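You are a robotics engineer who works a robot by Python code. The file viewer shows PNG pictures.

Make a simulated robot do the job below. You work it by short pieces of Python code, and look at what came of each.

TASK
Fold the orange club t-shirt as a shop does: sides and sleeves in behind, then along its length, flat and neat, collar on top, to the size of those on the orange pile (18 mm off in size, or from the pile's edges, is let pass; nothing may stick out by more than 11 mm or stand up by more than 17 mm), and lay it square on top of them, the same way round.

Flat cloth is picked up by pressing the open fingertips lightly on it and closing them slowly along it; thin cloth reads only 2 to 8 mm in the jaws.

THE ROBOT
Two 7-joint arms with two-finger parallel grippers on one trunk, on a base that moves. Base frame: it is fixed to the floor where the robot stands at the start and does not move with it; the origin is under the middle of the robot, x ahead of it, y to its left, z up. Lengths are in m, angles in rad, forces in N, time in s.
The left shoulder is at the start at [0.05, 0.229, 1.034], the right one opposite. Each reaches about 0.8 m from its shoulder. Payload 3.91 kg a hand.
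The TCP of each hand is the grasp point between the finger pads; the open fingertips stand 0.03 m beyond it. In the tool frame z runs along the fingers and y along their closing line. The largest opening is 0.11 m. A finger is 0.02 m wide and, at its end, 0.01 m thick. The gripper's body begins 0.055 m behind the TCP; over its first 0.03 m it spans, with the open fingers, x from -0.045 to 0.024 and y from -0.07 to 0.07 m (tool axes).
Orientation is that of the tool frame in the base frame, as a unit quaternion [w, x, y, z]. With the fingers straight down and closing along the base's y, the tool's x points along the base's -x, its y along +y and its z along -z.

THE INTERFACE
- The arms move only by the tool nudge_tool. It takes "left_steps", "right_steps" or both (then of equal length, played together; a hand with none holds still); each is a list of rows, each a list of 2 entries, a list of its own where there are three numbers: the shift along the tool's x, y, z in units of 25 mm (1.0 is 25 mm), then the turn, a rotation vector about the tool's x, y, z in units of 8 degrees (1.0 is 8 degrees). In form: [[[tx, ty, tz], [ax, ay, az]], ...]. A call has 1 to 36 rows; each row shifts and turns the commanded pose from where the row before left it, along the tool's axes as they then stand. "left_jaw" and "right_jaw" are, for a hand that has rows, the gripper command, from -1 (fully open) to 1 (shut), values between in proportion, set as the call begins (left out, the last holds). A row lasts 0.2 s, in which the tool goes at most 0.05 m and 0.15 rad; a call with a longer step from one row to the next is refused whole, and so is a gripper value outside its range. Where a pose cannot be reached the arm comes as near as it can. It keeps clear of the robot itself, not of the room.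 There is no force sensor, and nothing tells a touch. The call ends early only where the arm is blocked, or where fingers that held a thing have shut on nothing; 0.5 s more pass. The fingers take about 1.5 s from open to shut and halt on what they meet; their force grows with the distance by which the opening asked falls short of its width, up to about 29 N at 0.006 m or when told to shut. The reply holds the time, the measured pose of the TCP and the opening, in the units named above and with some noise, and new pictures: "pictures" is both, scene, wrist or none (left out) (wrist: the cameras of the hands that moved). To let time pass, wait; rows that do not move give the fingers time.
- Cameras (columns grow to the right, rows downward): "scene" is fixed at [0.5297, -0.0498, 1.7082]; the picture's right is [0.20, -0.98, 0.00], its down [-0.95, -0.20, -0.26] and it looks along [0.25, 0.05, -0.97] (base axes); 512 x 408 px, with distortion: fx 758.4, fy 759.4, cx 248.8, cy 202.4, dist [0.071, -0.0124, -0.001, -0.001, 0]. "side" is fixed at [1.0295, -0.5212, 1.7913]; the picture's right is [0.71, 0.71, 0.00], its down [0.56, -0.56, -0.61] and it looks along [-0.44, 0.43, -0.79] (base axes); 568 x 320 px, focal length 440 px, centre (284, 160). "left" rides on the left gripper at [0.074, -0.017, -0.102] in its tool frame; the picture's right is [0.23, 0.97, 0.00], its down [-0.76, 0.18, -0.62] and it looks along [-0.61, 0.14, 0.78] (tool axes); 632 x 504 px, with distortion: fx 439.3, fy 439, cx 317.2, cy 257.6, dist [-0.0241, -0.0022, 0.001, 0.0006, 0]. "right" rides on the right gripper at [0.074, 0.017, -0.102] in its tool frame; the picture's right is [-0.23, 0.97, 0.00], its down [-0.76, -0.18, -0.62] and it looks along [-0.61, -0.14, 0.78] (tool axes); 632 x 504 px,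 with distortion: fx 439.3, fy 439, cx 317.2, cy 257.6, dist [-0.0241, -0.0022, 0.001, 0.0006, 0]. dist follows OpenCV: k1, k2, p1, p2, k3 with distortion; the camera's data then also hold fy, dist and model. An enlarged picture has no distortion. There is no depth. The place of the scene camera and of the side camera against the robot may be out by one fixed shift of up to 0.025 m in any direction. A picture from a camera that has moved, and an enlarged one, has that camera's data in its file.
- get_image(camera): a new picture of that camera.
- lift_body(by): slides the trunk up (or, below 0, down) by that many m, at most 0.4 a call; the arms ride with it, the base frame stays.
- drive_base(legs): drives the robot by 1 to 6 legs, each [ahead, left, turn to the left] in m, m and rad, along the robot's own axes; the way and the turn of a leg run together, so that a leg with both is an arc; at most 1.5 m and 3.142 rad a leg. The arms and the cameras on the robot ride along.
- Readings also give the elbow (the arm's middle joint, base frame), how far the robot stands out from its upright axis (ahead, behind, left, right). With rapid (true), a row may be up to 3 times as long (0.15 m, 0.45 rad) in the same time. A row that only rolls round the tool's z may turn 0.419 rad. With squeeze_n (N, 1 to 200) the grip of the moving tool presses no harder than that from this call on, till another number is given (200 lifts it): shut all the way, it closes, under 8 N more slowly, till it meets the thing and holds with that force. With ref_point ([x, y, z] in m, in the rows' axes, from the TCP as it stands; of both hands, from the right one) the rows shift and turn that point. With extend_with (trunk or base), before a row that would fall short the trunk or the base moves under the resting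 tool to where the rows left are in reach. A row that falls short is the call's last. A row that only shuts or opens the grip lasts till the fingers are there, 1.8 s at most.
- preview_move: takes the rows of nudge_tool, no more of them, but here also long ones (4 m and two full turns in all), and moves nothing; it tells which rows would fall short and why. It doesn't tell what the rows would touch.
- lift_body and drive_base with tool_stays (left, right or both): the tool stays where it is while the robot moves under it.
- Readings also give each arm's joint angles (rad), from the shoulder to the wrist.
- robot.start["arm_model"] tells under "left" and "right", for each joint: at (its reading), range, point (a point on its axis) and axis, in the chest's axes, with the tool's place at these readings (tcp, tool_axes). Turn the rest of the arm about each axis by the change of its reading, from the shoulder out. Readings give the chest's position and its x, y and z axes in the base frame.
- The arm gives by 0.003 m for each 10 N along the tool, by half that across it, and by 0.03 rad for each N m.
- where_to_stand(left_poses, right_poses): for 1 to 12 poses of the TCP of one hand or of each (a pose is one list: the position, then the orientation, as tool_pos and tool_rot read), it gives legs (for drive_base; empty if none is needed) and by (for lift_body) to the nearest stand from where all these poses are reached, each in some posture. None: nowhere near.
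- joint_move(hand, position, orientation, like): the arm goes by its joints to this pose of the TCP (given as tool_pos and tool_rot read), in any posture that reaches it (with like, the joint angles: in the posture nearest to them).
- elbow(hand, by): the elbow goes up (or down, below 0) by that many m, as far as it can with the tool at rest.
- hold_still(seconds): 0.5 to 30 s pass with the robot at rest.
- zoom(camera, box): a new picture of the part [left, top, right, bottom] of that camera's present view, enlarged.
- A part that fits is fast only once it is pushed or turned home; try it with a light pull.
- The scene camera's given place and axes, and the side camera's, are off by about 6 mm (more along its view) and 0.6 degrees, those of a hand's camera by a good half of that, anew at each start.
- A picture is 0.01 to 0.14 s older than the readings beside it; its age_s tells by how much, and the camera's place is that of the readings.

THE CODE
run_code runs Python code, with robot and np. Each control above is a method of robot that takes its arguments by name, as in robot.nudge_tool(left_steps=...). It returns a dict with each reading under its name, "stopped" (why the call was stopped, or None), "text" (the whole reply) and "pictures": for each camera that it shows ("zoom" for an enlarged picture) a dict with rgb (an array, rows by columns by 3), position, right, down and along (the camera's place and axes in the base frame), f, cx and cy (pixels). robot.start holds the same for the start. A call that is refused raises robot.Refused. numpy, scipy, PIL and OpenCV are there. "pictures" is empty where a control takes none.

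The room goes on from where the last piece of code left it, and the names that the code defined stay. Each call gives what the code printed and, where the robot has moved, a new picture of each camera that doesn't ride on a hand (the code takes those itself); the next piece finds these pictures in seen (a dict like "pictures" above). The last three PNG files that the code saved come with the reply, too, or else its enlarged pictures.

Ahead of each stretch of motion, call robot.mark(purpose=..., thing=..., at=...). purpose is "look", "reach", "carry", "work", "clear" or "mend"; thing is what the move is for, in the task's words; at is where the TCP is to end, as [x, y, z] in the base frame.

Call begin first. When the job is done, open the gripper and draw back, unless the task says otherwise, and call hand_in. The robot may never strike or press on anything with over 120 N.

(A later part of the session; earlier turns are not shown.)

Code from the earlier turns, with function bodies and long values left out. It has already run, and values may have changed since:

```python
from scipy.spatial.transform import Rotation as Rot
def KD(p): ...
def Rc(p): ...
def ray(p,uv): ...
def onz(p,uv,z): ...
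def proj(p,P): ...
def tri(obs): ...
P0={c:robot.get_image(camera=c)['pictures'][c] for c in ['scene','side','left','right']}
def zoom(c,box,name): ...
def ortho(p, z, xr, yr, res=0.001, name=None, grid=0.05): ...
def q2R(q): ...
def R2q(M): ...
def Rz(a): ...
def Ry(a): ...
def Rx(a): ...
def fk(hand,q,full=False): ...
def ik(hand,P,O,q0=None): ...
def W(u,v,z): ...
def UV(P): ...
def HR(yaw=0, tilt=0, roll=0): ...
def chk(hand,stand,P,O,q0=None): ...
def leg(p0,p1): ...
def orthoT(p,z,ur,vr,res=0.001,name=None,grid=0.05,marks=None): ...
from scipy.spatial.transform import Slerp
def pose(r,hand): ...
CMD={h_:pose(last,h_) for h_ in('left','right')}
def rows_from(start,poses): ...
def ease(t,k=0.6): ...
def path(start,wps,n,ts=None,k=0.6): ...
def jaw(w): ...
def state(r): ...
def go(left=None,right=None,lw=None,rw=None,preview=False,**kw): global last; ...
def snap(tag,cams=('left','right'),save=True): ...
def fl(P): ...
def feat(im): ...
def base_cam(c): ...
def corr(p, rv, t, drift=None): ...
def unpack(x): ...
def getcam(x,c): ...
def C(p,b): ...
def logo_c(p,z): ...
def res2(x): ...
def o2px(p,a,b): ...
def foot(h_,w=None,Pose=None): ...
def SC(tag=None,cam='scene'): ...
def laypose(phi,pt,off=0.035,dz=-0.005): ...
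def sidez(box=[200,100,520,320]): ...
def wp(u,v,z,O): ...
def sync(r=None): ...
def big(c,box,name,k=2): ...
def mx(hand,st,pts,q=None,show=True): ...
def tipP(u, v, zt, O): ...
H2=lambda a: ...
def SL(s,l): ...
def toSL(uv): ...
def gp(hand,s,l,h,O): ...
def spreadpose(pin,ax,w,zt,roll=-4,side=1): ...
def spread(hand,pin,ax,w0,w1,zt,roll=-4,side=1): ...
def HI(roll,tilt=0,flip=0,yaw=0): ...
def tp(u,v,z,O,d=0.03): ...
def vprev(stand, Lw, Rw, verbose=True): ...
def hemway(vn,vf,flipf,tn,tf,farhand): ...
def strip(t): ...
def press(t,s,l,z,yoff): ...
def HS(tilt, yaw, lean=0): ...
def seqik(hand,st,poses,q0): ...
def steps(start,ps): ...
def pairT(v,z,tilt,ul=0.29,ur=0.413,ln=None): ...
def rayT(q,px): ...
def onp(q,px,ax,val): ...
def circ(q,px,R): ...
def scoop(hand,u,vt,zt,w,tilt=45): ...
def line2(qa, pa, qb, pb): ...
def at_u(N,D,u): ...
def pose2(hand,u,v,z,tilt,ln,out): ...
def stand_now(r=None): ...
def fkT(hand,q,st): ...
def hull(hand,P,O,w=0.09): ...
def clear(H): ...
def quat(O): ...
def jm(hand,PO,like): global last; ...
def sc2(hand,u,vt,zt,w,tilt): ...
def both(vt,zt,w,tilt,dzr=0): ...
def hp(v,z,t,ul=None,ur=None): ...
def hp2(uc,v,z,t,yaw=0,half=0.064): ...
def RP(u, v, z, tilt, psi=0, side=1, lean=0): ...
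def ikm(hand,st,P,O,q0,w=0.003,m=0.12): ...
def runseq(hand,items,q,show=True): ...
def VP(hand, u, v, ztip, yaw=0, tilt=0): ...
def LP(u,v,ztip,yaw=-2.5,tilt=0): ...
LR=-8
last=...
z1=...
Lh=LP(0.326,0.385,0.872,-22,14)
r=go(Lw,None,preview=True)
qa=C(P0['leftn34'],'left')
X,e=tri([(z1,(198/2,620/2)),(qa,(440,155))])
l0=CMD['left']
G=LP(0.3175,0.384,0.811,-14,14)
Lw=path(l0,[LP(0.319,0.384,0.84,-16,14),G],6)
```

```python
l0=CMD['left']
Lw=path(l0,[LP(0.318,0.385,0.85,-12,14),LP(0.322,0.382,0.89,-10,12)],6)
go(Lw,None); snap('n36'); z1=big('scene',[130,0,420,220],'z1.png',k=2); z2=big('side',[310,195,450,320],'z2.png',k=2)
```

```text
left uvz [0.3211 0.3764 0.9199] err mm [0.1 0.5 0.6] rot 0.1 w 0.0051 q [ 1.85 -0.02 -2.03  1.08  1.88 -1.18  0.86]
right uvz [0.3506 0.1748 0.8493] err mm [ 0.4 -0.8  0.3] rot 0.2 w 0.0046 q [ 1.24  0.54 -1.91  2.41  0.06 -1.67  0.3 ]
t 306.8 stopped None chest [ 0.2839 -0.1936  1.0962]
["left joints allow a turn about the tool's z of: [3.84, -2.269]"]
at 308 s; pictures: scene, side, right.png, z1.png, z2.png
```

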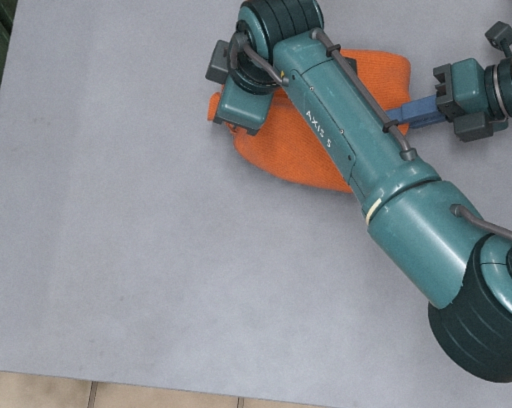

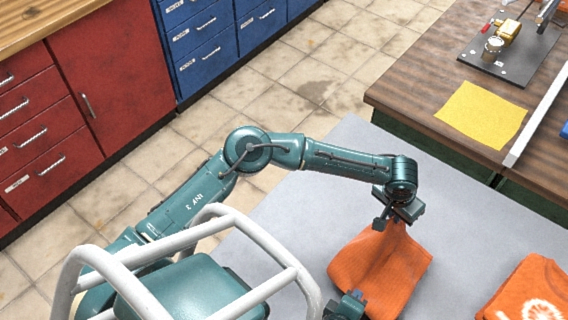

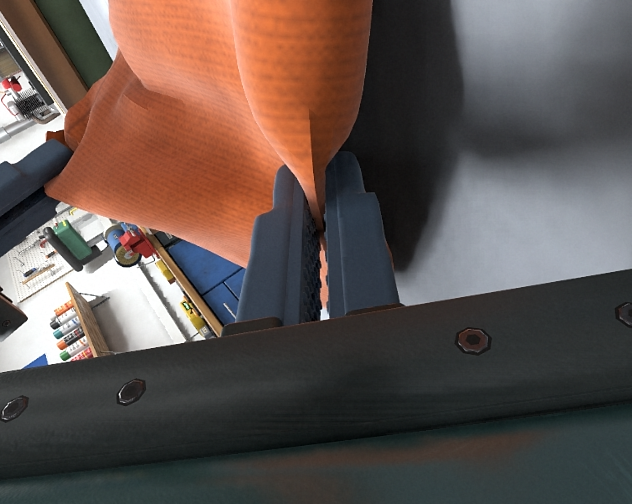

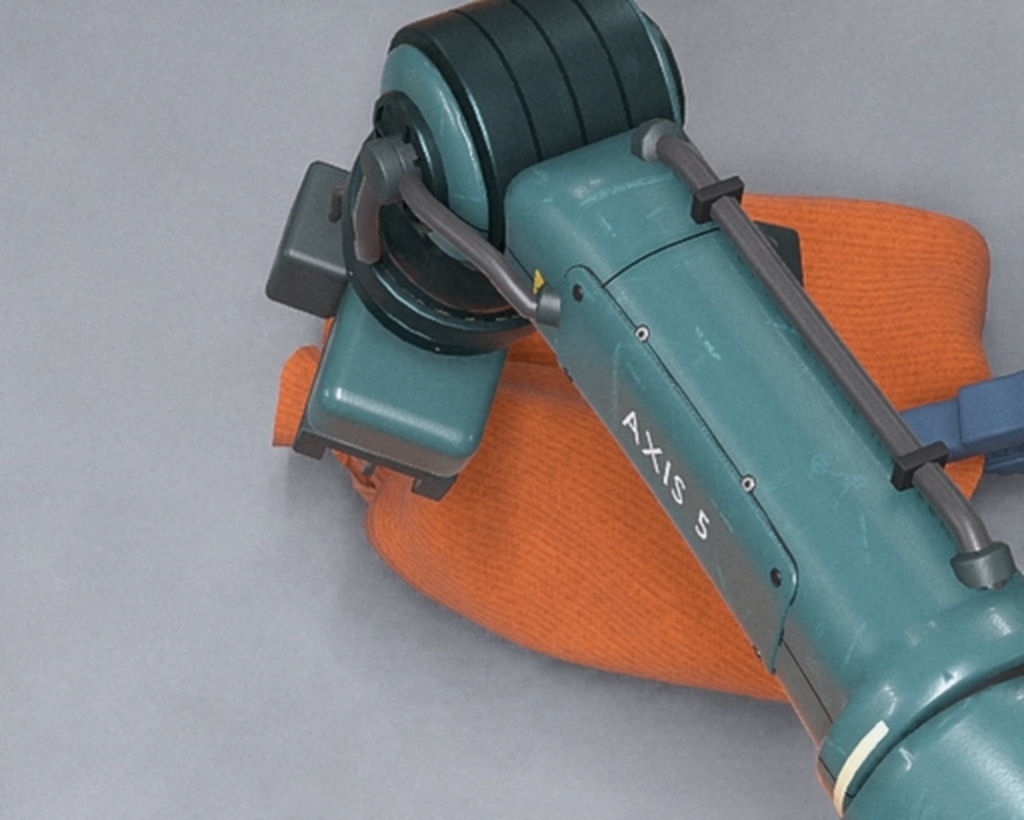

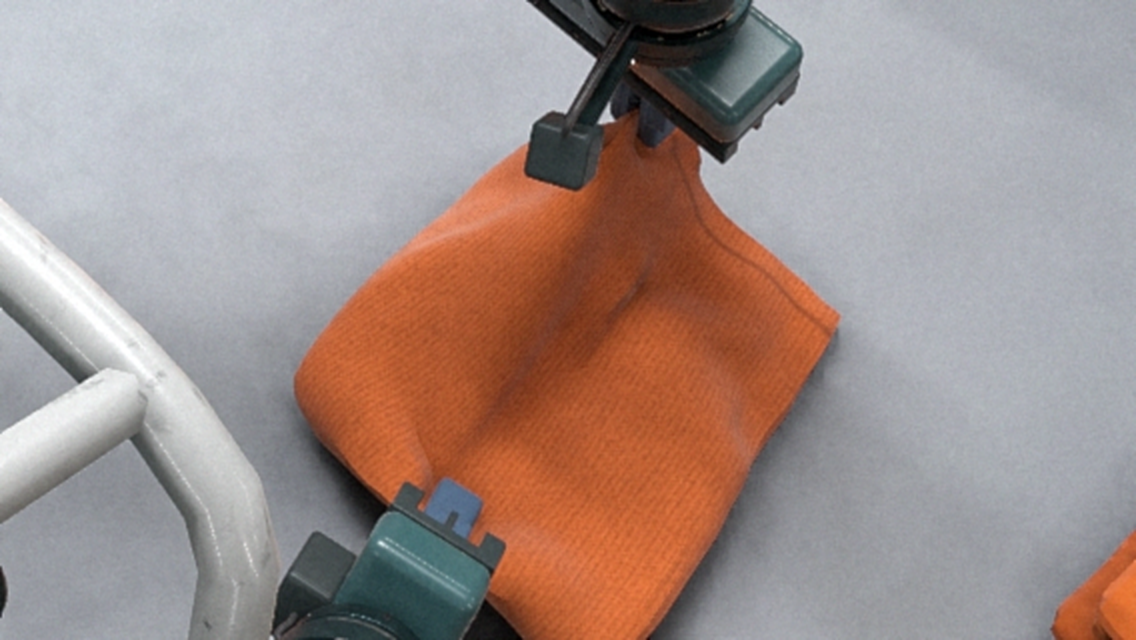

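```python
l0=CMD['left']
Lw=path(l0,[tp(0.30,0.384,0.872,HR(-6,10,-16)),tp(0.278,0.387,0.848,HR(-3,6,-32)),tp(0.264,0.389,0.828,HR(0,3,-45))],10)
print(steps(l0,Lw),hull('left',*Lw[-1],0.02)[:,2].min())
r=go(Lw,None,preview=True)
if 'every row' in r['text']:
    go(Lw,None); snap('n37',('left',)); z1=big('scene',[130,0,420,220],'z1.png',k=2); z2=big('side',[310,195,450,320],'z2.png',k=2)
```

```text
(np.float64(0.0148), 0.104) 0.8133538861192079
every row is in reach
left uvz [0.2426 0.3887 0.8501] err mm [-0.2  0.8  0.9] rot 0.4 w 0.0051 q [ 1.41  0.47 -1.67  1.13  2.24 -0.9   0.34]
right uvz [0.3501 0.1753 0.8496] err mm [-0.1 -0.4  0.6] rot 0.2 w 0.0046 q [ 1.24  0.54 -1.91  2.41  0.06 -1.67  0.3 ]
t 310.0 stopped None chest [ 0.2838 -0.1936  1.096 ]
["left joints allow a turn about the tool's z of: [3.491, -2.967]"]
at 311 s; pictures: scene, side, left.png, z1.png, z2.png
```

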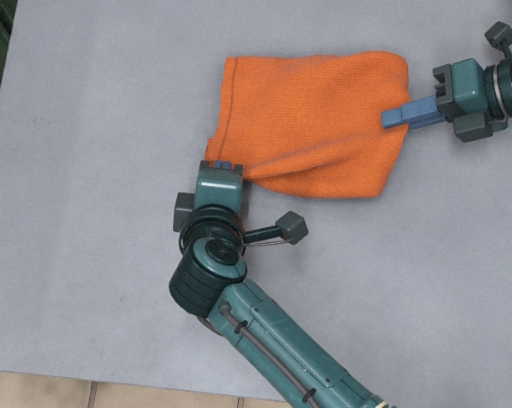

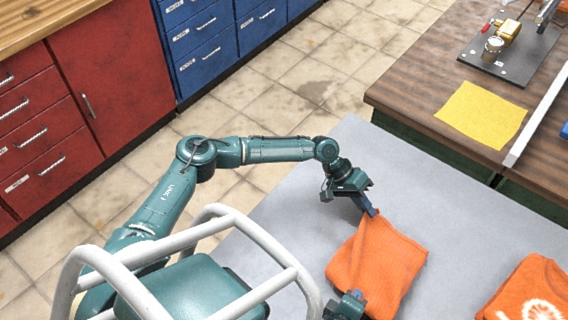

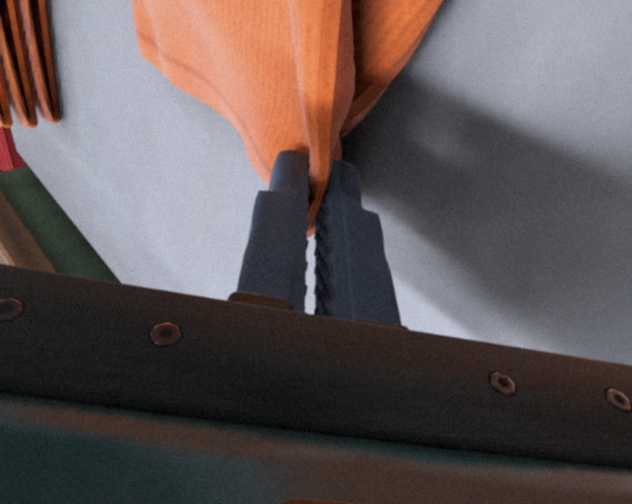

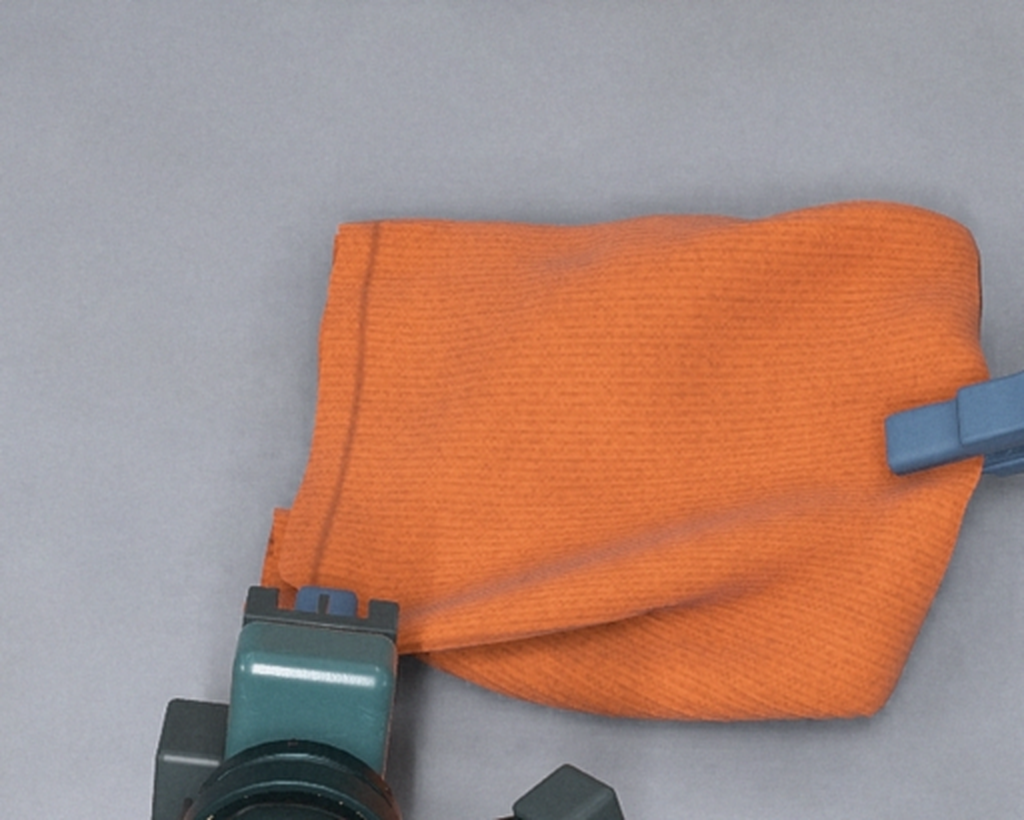

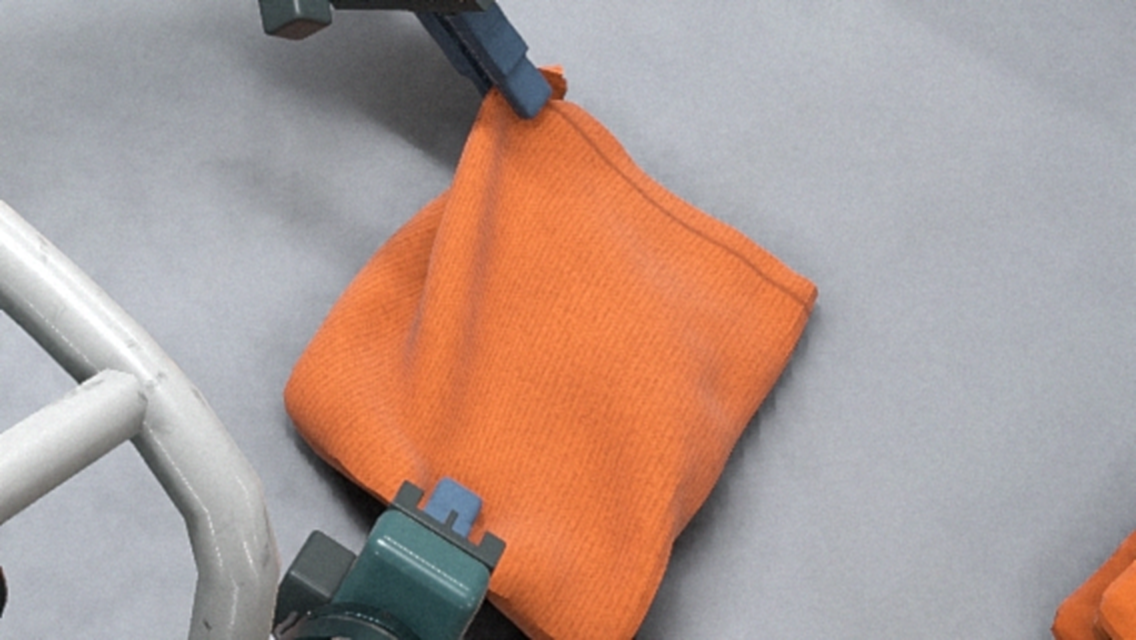

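```python
orthoT(z1,0.812,(0.22,0.50),(0.14,0.48),0.0004,'a.png',grid=0.02)
X,e=tri([(z1,(340/2,224/2)),(z2,(817/2,290/2))]); print('right corner',UV(X).round(4),e)
r0=CMD['right']
a=RP(0.346,0.20,0.836,55,0,1,LR); b=RP(0.346,0.162,0.845,44,0,1,LR); c=RP(0.352,0.16,0.885,28,0,1,LR)
Rh=tp(0.425,0.385,0.87,HR(0,3,35))
Rw1=[a,a]+path(a,[b],4)
Rw2=path(b,[c,(W(0.41,0.27,0.93),Slerp([0,1],Rot.from_matrix([c[1],Rh[1]]))(0.55).as_matrix()),Rh],18)
print(steps(r0,Rw1+Rw2))
st=stand_now(); q=np.array(last['right_joint angles'])
for x in (Rw1+Rw2)[::3]+[Rh]:
    q,e=ikm('right',st,*x,q,m=0.02); print(round(e,3),q.round(2))
go(None,Rw1+Rw2,preview=True);
```

```text
right corner [0.4252 0.4048 0.8061] [0.0011, 0.0011]
(np.float64(0.027), 0.16)
0.0 [ 1.25  0.54 -1.9   2.41  0.07 -1.67  0.3 ]
0.0 [ 1.26  0.54 -1.84  2.46  0.21 -1.7   0.29]
0.005 [ 1.3   0.54 -1.71  2.49  0.49 -1.7   0.28]
0.0 [ 1.38  0.61 -1.46  2.45  0.97 -1.64  0.19]
0.0 [ 1.34  0.72 -1.31  2.27  1.21 -1.55  0.28]
0.0 [ 1.3   0.76 -1.19  1.93  1.43 -1.47  0.31]
0.0 [ 1.25  0.71 -1.13  1.61  1.58 -1.43  0.4 ]
0.0 [ 1.22  0.64 -1.09  1.33  1.67 -1.4   0.45]
0.0 [ 1.21  0.6  -1.07  1.21  1.7  -1.39  0.47]
every row is in reach
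at 311 s; pictures: scene, side, a.png
```

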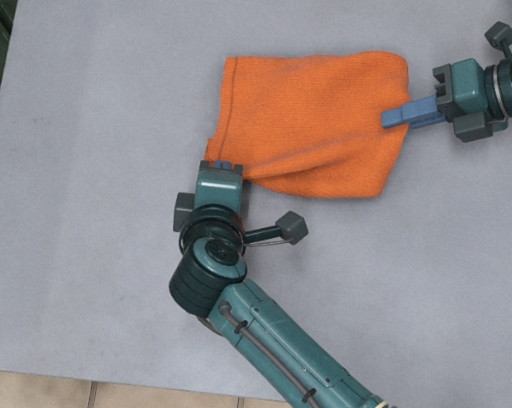

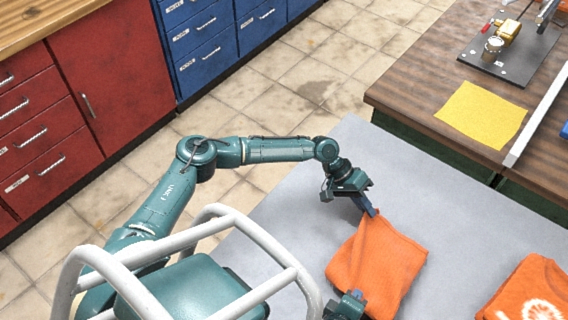

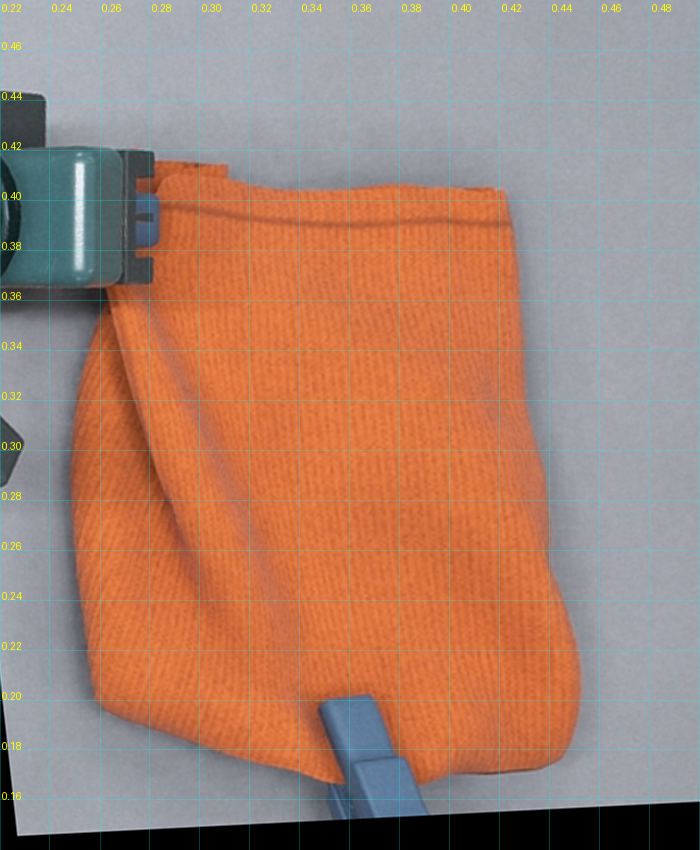

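```python
Rh=tp(0.413,0.387,0.85,HR(0,8,5))
Rw2=path(b,[c,(W(0.40,0.27,0.92),Slerp([0,1],Rot.from_matrix([c[1],Rh[1]]))(0.55).as_matrix()),Rh],19)
print(steps(r0,Rw1+Rw2))
r=go(None,Rw1+Rw2,preview=True)
if 'every row' in r['text']:
    go(None,Rw1+Rw2,rw=0.036); snap('n38',('right',)); z2=big('side',[310,195,450,320],'z2.png',k=2)
    qb=C(P0['rightn38'],'right'); orthoT(qb,0.807,(0.3,0.48),(0.30,0.44),0.00025,'a.png',grid=0.01)
```

```text
(np.float64(0.0251), 0.139)
every row is in reach
left uvz [0.2425 0.3886 0.8497] err mm [-0.3  0.7  0.5] rot 0.3 w 0.0049 q [ 1.41  0.46 -1.67  1.13  2.24 -0.9   0.34]
right uvz [0.4155 0.382  0.8795] err mm [-0.1 -0.8 -0.1] rot 0.3 w 0.0356 q [ 1.28  0.43 -1.18  1.3   1.21 -1.59  0.77]
t 315.9 stopped None chest [ 0.2837 -0.1935  1.0965]
["right joints allow a turn about the tool's z of: [2.269, -3.84]"]
at 316 s; pictures: scene, side, right.png, z2.png, a.png
```

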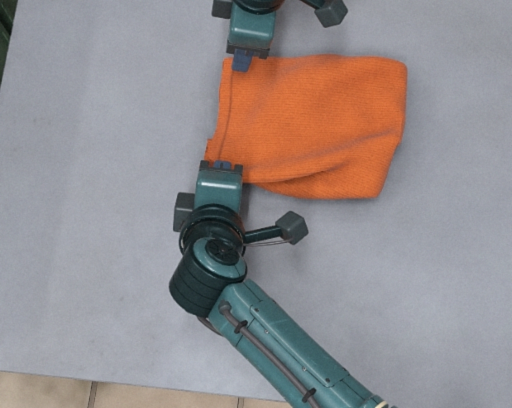

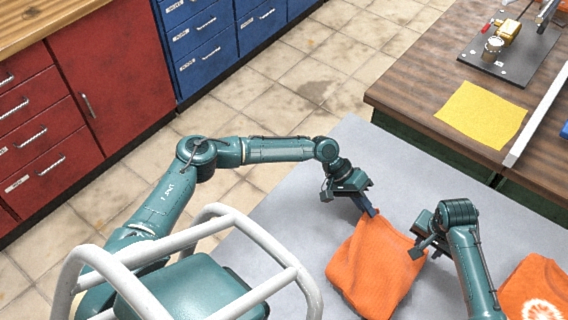

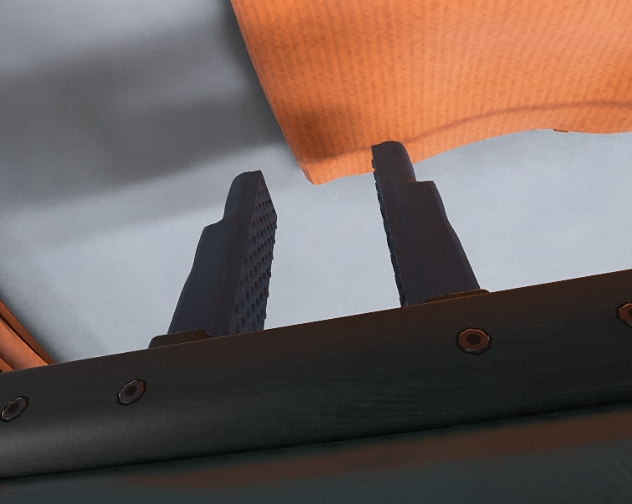

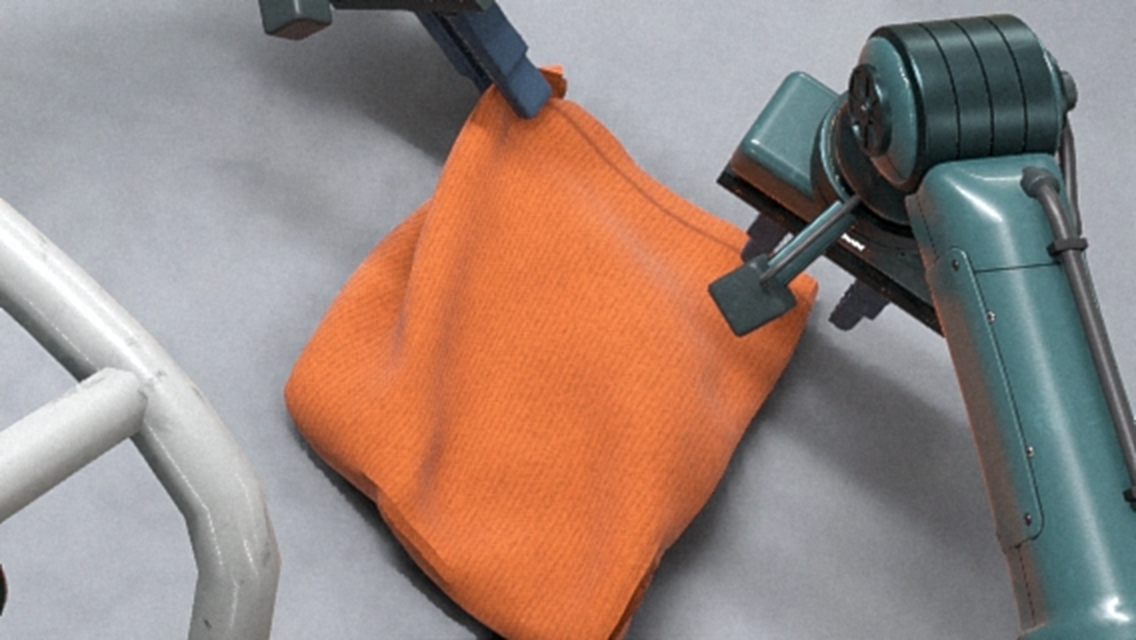

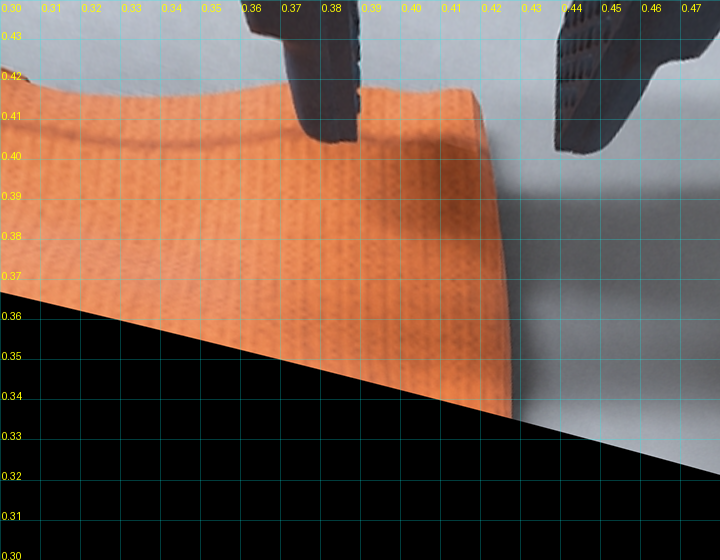

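```python
G=tp(0.4085,0.391,0.805,HR(0,6,5))
go(None,path(CMD['right'],[G],5))
go(None,[G]*4,rw=0.0); snap('n39',('right',)); z2=big('side',[310,195,450,320],'z2.png',k=2)
```

```text
left uvz [0.2426 0.3884 0.85  ] err mm [-0.2  0.5  0.8] rot 0.3 w 0.0049 q [ 1.41  0.46 -1.67  1.13  2.24 -0.9   0.34]
right uvz [0.4112 0.3873 0.8362] err mm [ 0.1 -0.6  1.5] rot 0.2 w 0.0355 q [ 1.22  0.38 -1.2   1.21  1.18 -1.52  0.73]
t 317.4 stopped None chest [ 0.2838 -0.1939  1.0966]
["right joints allow a turn about the tool's z of: [2.967, -3.665]"]
left uvz [0.2429 0.3883 0.8498] err mm [0.1 0.4 0.6] rot 0.3 w 0.0051 q [ 1.41  0.46 -1.67  1.13  2.24 -0.9   0.34]
right uvz [0.4105 0.3873 0.8373] err mm [-0.6 -0.6  2.6] rot 0.5 w 0.0036 q [ 1.22  0.38 -1.2   1.21  1.18 -1.52  0.73]
t 319.3 stopped None chest [ 0.2837 -0.1939  1.0965]
["right joints allow a turn about the tool's z of: [2.967, -3.665]"]
at 319 s; pictures: scene, side, right.png, z2.png
```

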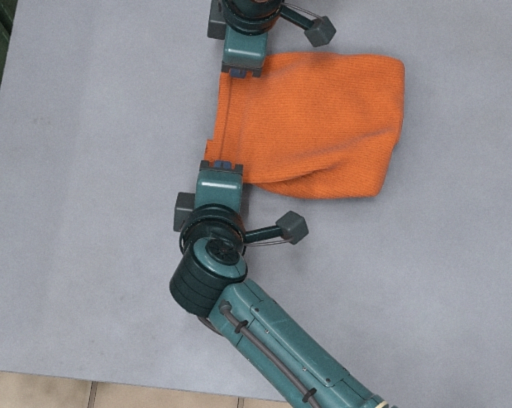

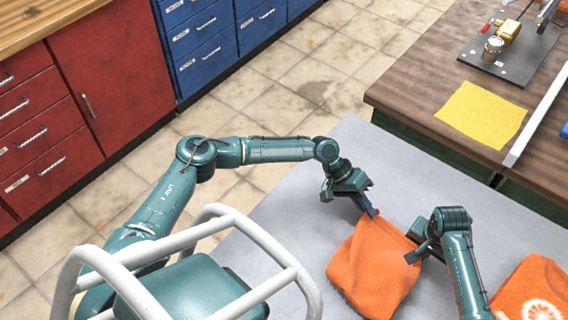

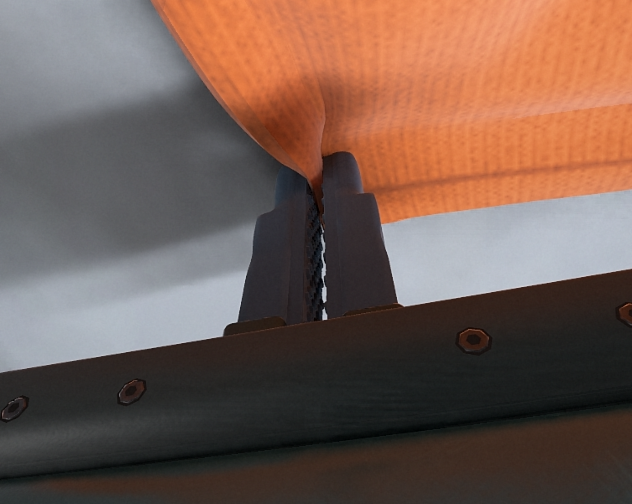

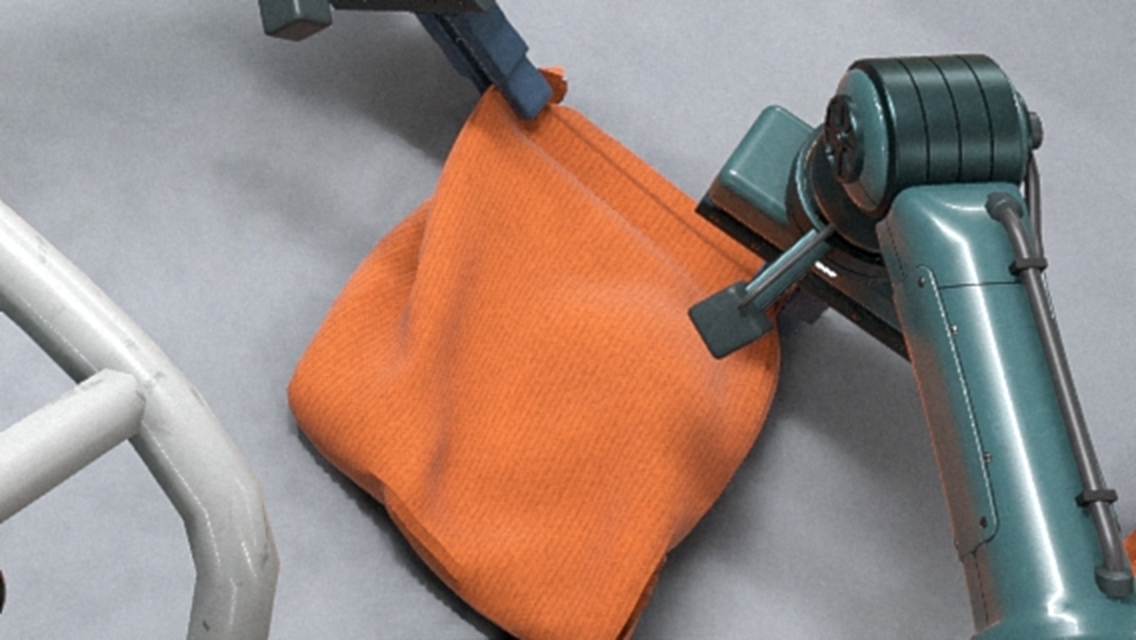

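```python
def hq(v,z,t,rl=-45,rr=45,ul=0.266,ur=0.408): return tp(ul,v,z,HR(0,t,rl)),tp(ur,v,z,HR(0,t,rr))
seq=[hq(0.383,0.85,18,-45,22),hq(0.35,0.895,42,-45,38),hq(0.30,0.945,60)]
Lw=path(CMD['left'],[s[0] for s in seq],13,ts=[0.33,0.68,1],k=0.4); Rw=path(CMD['right'],[s[1] for s in seq],13,ts=[0.33,0.68,1],k=0.4)
print(steps(CMD['left'],Lw),steps(CMD['right'],Rw))
r=go(Lw,Rw,preview=True)
if 'every row' in r['text']:
    go(Lw,Rw); snap('n40'); z1=big('scene',[130,0,420,220],'z1.png',k=2)
```

```text
(np.float64(0.0176), 0.113) (np.float64(0.0164), 0.135)
every row is in reach
left uvz [0.245  0.2821 0.956 ] err mm [0.2 0.5 0.4] rot 0.3 w 0.0049 q [ 1.32  0.89 -1.55  2.17  0.42 -0.52  1.4 ]
right uvz [0.4292 0.2804 0.9564] err mm [ 0.  -1.2  0.8] rot 0.4 w 0.0035 q [ 0.7   1.09 -0.83  2.16  1.16 -0.51  0.46]
t 322.4 stopped None chest [ 0.2838 -0.1935  1.096 ]
["left joints allow a turn about the tool's z of: [5.934, -2.967]", "right joints allow a turn about the tool's z of: [3.316, -5.934]"]
at 323 s; pictures: scene, side, left.png, right.png, z1.png
```

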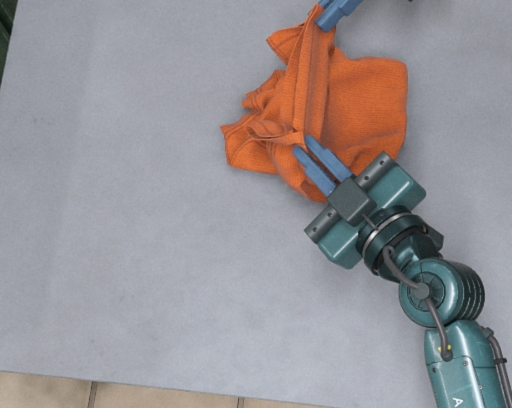

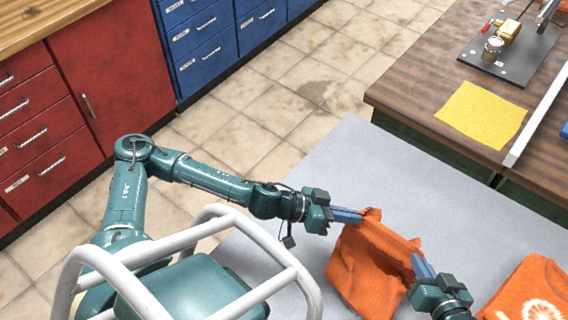

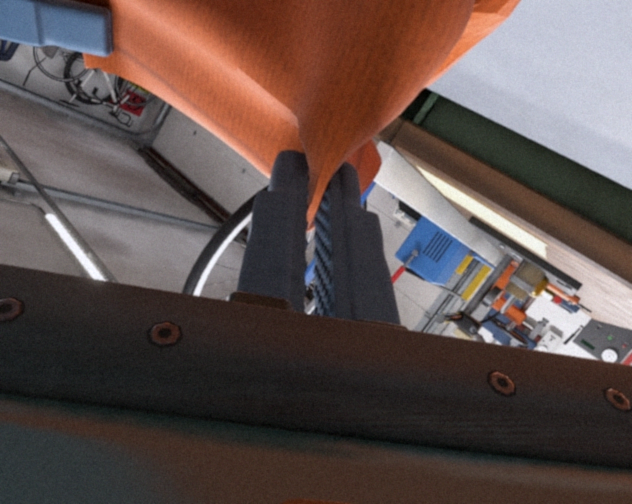

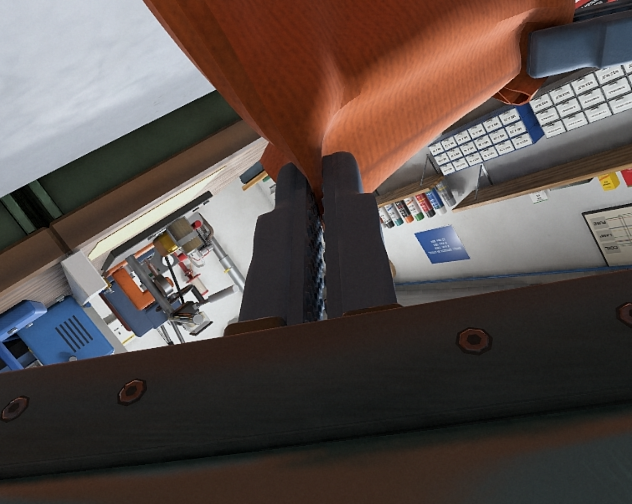

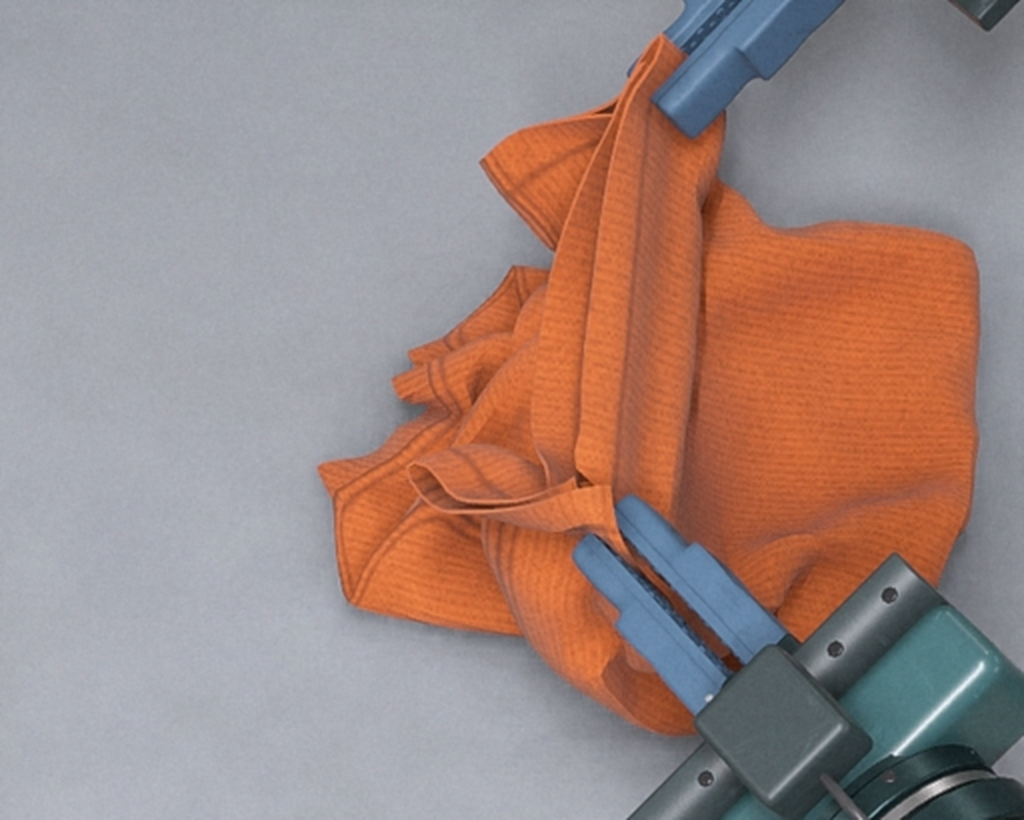

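```python
seq=[hq(0.25,0.99,70,-50,50),hq(0.195,1.012,78,-55,55)]
Lw=path(CMD['left'],[s[0] for s in seq],8,k=0.4); Rw=path(CMD['right'],[s[1] for s in seq],8,k=0.4)
st=stand_now()
fin=[hq(0.195,1.012,78,-55,55),hq(0.11,0.965,88,-60,60),hq(0.04,0.90,95,-62,62),hq(-0.02,0.84,100,-62,62)]
for h,i in (('left',0),('right',1)):
    runseq(h,[(st,s[i]) for s in seq]+[((0.33,-0.43,-0.65,1.096),s[i]) for s in fin],np.array(last[h+'_joint angles']))
r=go(Lw,Rw,preview=True)
```

```text
[0.24 0.23 1.  ] 0.0 [ 1.25  1.   -1.46  2.37  0.25 -0.52  1.41] elbow [-0.19  0.04  1.04]
   [0.24 0.18 1.02] 0.034 [ 1.11  1.05 -1.36  2.39  0.14 -0.33  1.33] elbow [-0.2   0.02  1.02]
   [0.24 0.18 1.02] 0.0 [ 1.53  0.83 -1.69  1.6   0.13  0.18  1.56] elbow [-0.11 -0.15  1.08]
   [0.24 0.1  0.97] 0.0 [ 1.04  0.97 -1.31  1.85  0.07  0.19  1.19] elbow [-0.14 -0.21  1.  ]
   [0.24 0.03 0.9 ] 0.0 [ 0.55  0.97 -1.02  1.95  0.05  0.27  0.83] elbow [-0.14 -0.27  0.94]
   [ 0.24 -0.03  0.84] 0.0 [ 0.19  0.92 -0.86  1.95  0.03  0.39  0.53] elbow [-0.14 -0.32  0.9 ]
   [0.43 0.23 1.  ] 0.0 [ 0.65  1.28 -0.8   2.33  1.2  -0.29  0.39] elbow [ 0.81 -0.08  1.02]
   [0.43 0.18 1.02] 0.02 [ 0.06  1.2  -0.18  2.39  1.77 -0.36 -0.36] elbow [ 0.8  -0.12  0.98]
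   [0.43 0.18 1.02] 0.0 [ 0.82  0.56 -0.59  1.58  1.6  -0.69 -0.47] elbow [ 0.72 -0.18  0.93]
   [0.43 0.1  0.97] 0.0 [ 0.46  0.6  -0.44  1.82  1.74 -0.64 -0.85] elbow [ 0.73 -0.25  0.87]
   [0.43 0.03 0.9 ] 0.0 [ 0.11  0.54 -0.29  1.92  1.88 -0.69 -1.28] elbow [ 0.71 -0.34  0.83]
   [ 0.43 -0.03  0.84] 0.0 [-0.16  0.43 -0.19  1.93  1.98 -0.78 -1.68] elbow [ 0.68 -0.41  0.81]
left hand would fall short: row 8 (row 8: joint 4 at its end (1 is at the shoulder); short by 0.006 m and 0.017 rad; the last pose is in reach with the trunk moved by 0.05 m; with extend_with the robot looks for a place from which the rows are in reach)
at 323 s; pictures: scene, side
```

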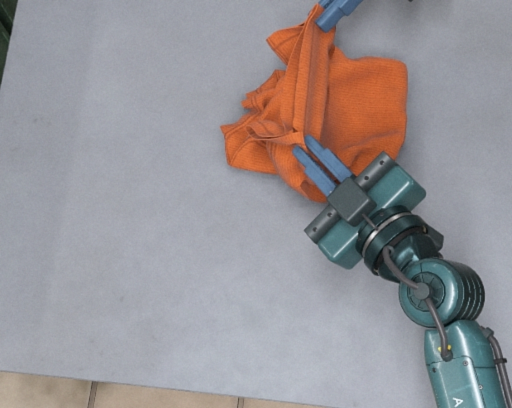

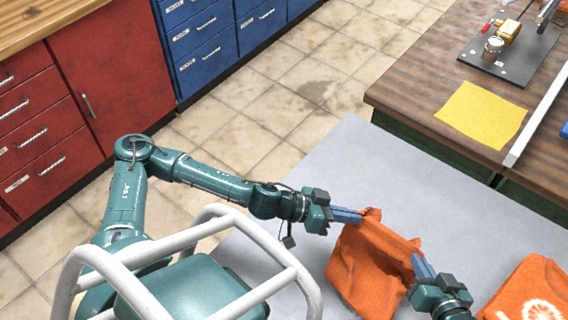

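```python
seq=[hq(0.25,0.99,70,-45,45)]
Lw=path(CMD['left'],[s[0] for s in seq],5,k=0.4); Rw=path(CMD['right'],[s[1] for s in seq],5,k=0.4)
r=go(Lw,Rw,preview=True)
if 'every row' in r['text']:
    go(Lw,Rw)
    r=robot.drive_base(legs=[[-0.235,-0.05,0]],tool_stays='both'); last=r; state(r)
    fin=[hq(0.18,1.012,80,-45,45),hq(0.10,0.97,88,-46,46),hq(0.035,0.905,94,-48,48)]
    Lw=path(CMD['left'],[s[0] for s in fin],14,k=0.4); Rw=path(CMD['right'],[s[1] for s in fin],14,k=0.4)
    print(steps(CMD['left'],Lw),[hull(h,*x[-1],0.01)[-1].round(3) for h,x in (('left',Lw),('right',Rw))])
    r=go(Lw,Rw,preview=True)
    z1=big('scene',[180,0,512,260],'z1.png',k=2)
```

```text
every row is in reach
left uvz [0.2445 0.2305 0.9979] err mm [-0.3  0.5  0.6] rot 0.2 w 0.0049 q [ 1.27  0.96 -1.48  2.41  0.2  -0.69  1.47]
right uvz [0.4288 0.229  0.9979] err mm [-0.4 -1.1  0.6] rot 0.3 w 0.0035 q [ 0.56  1.24 -0.7   2.4   0.85 -0.42  0.71]
t 324.2 stopped None chest [ 0.2837 -0.1935  1.0965]
["left joints allow a turn about the tool's z of: [5.585, -2.967]", "right joints allow a turn about the tool's z of: [3.142, -5.411]"]
left uvz [0.2439 0.2278 0.9976] err mm [-0.9 -2.3  0.3] rot 0.2 w 0.0049 q [ 1.71  0.66 -1.96  1.44  0.66  0.08  1.3 ]
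right uvz [0.4279 0.2272 0.9973] err mm [-1.3 -2.9  0. ] rot 0.3 w 0.0035 q [ 1.08  0.6  -0.95  1.43  1.47 -0.5  -0.1 ]
t 330.1 stopped None chest [ 0.3315 -0.4313  1.0968]
(np.float64(0.0249), 0.043) [array([ 0.179, -0.059,  0.804]), array([ 0.495, -0.059,  0.804])]
every row is in reach
at 331 s; pictures: scene, side, z1.png
```

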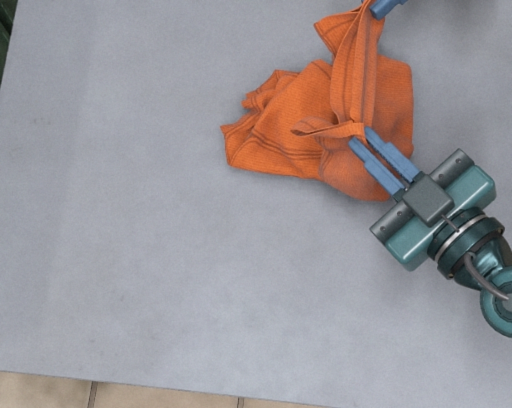

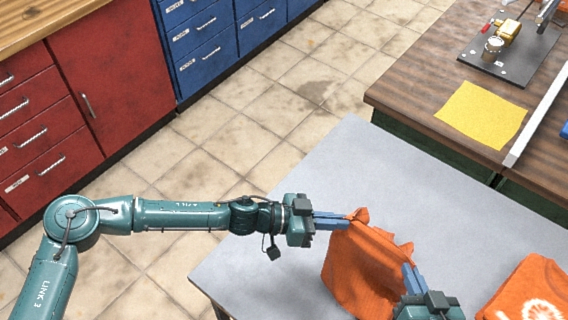

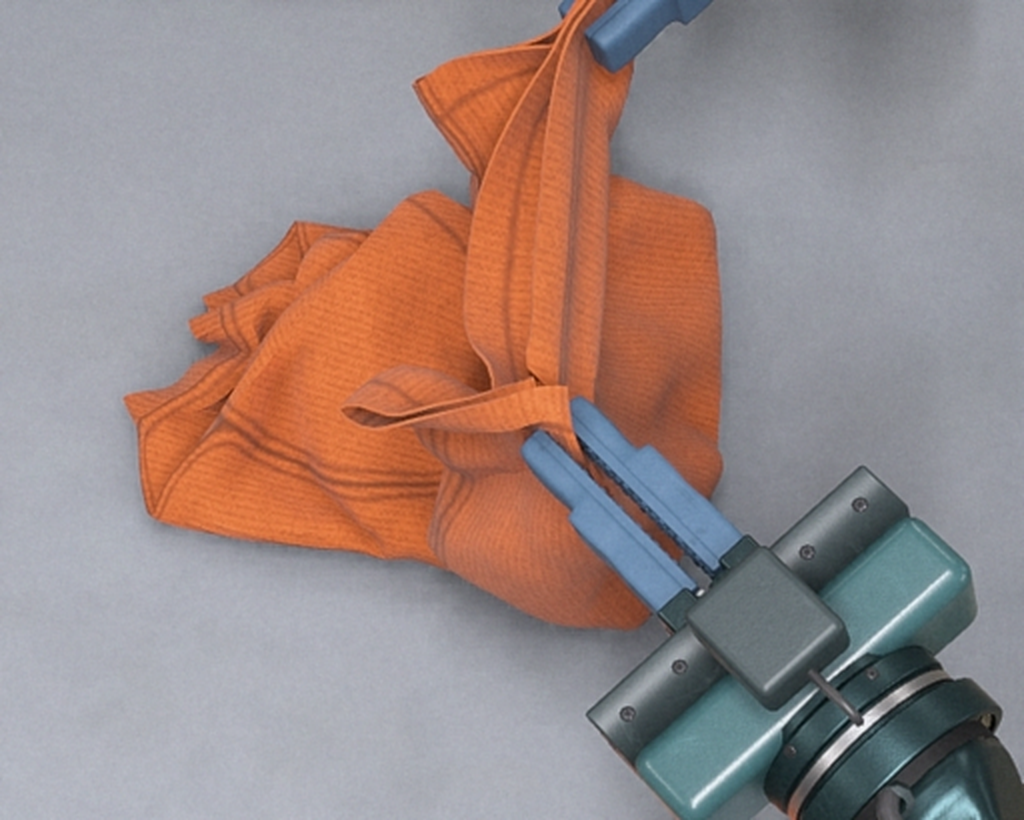

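```python
go(Lw,Rw); snap('n41'); z1=big('scene',[180,0,512,260],'z1.png',k=2)
```

```text
left uvz [0.2426 0.0126 0.9048] err mm [-1.1 -2.4  1.2] rot 0.2 w 0.0049 q [ 0.22  0.85 -0.72  2.12 -0.3  -0.04  1.02]
right uvz [0.4284 0.0131 0.904 ] err mm [-1.9 -1.9  0.4] rot 0.5 w 0.0035 q [ 0.22  0.84 -0.7   2.1   0.55 -0.01  0.17]
t 334.4 stopped None chest [ 0.3315 -0.4315  1.0968]
["left joints allow a turn about the tool's z of: [5.236, -4.014]", "right joints allow a turn about the tool's z of: [4.014, -5.236]"]
at 335 s; pictures: scene, side, left.png, right.png, z1.png
```

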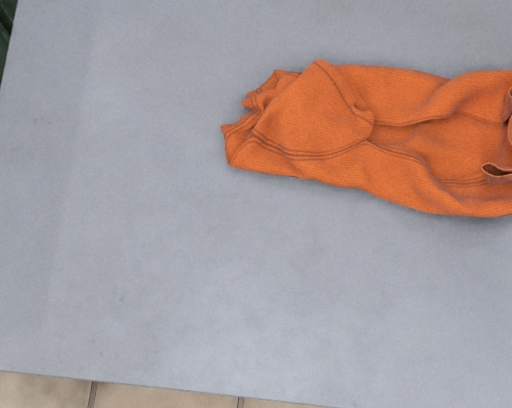

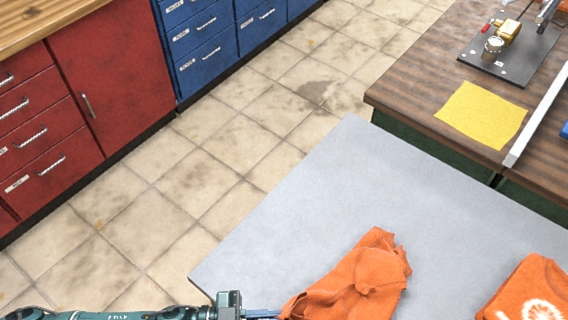

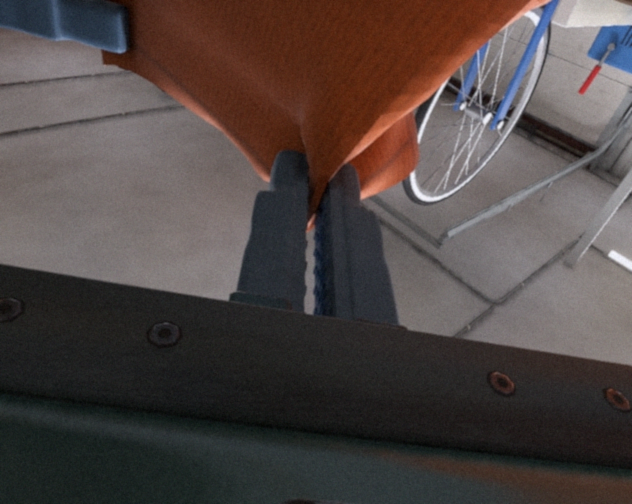

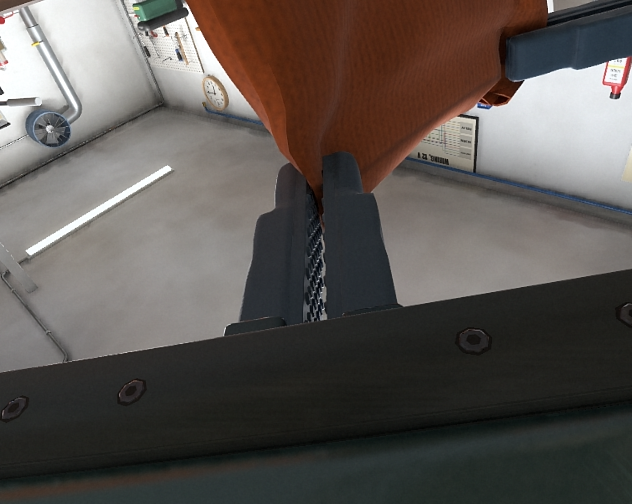

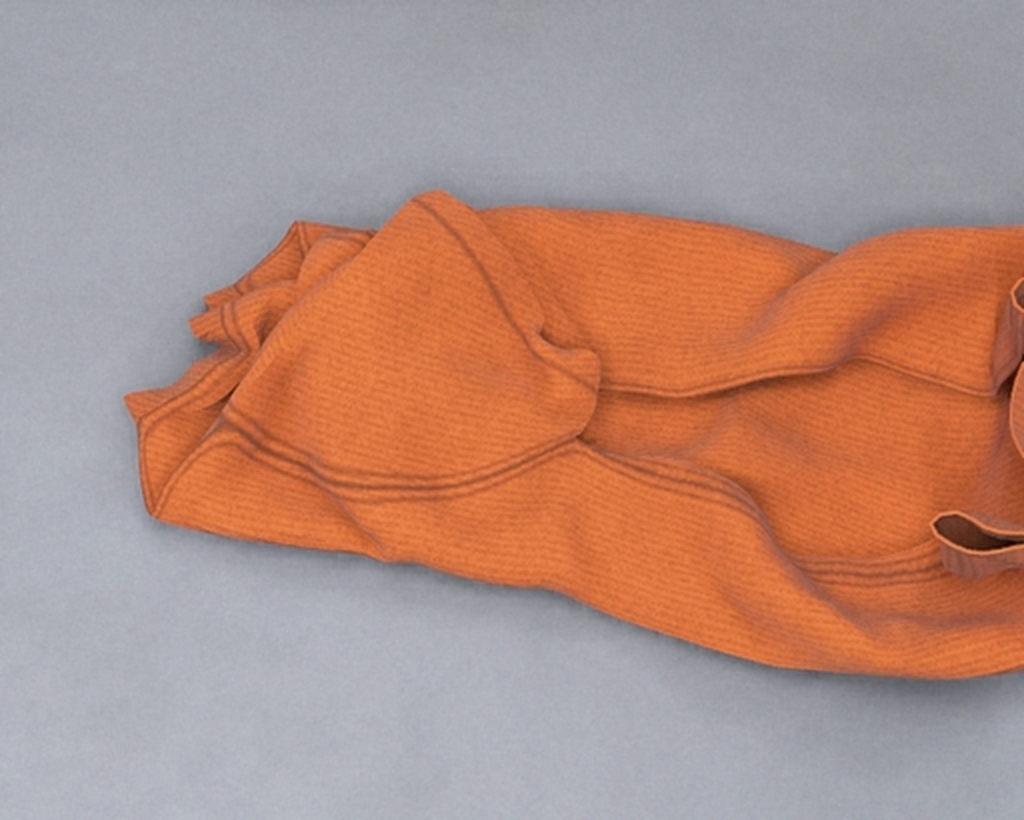

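```python
fin=[hq(-0.003,0.865,104,-48,48),hq(-0.028,0.828,116,-48,48)]
Lw=path(CMD['left'],[s[0] for s in fin],8,k=0.4); Rw=path(CMD['right'],[s[1] for s in fin],8,k=0.4)
out=[(x[-1][0]-x[-1][1][:,2]*0.045,x[-1][1]) for x in (Lw,Rw)]
Lw2=[Lw[-1]]*2+path(Lw[-1],[out[0]],4); Rw2=[Rw[-1]]*2+path(Rw[-1],[out[1]],4)
for h,x in (('left',Lw+Lw2),('right',Rw+Rw2)):
    print(h,min(clear(hull(h,*y,0.03)) for y in x)); runseq(h,[(stand_now(),y) for y in x[1::3]],np.array(last[h+'_joint angles']))
r=go(Lw+Lw2,Rw+Rw2,preview=True)
```

```text
left 0.009106720085425865
   [ 0.24 -0.    0.89] 0.0 [ 0.06  0.76 -0.61  2.09 -0.38  0.06  0.92] elbow [-0.1  -0.35  0.87]
   [ 0.24 -0.03  0.85] 0.0 [-0.16  0.58 -0.46  1.99 -0.43  0.34  0.66] elbow [-0.06 -0.4   0.83]
   [ 0.24 -0.05  0.82] 0.0 [-0.23  0.46 -0.39  1.85 -0.45  0.58  0.45] elbow [-0.03 -0.43  0.82]
   [ 0.24 -0.05  0.82] 0.0 [-0.25  0.47 -0.38  1.85 -0.44  0.6   0.45] elbow [-0.03 -0.43  0.82]
   [ 0.21 -0.07  0.81] 0.0 [-0.35  0.5  -0.31  1.86 -0.41  0.69  0.42] elbow [-0.04 -0.45  0.83]
right 0.009106720085425816
   [ 0.43 -0.    0.89] 0.0 [ 0.13  0.84 -0.7   2.08  0.49  0.1   0.1 ] elbow [ 0.78 -0.34  0.88]
   [ 0.43 -0.03  0.85] 0.0 [ 0.01  0.79 -0.72  1.98  0.38  0.36 -0.03] elbow [ 0.77 -0.37  0.87]
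   [ 0.43 -0.05  0.82] 0.0 [-0.01  0.74 -0.76  1.84  0.29  0.58 -0.12] elbow [ 0.76 -0.37  0.86]
   [ 0.44 -0.05  0.82] 0.0 [-0.03  0.76 -0.75  1.84  0.29  0.6  -0.12] elbow [ 0.76 -0.38  0.86]
   [ 0.46 -0.07  0.81] 0.0 [-0.12  0.83 -0.73  1.84  0.31  0.69 -0.13] elbow [ 0.78 -0.4   0.88]
every row is in reach
at 335 s; pictures: scene, side
```

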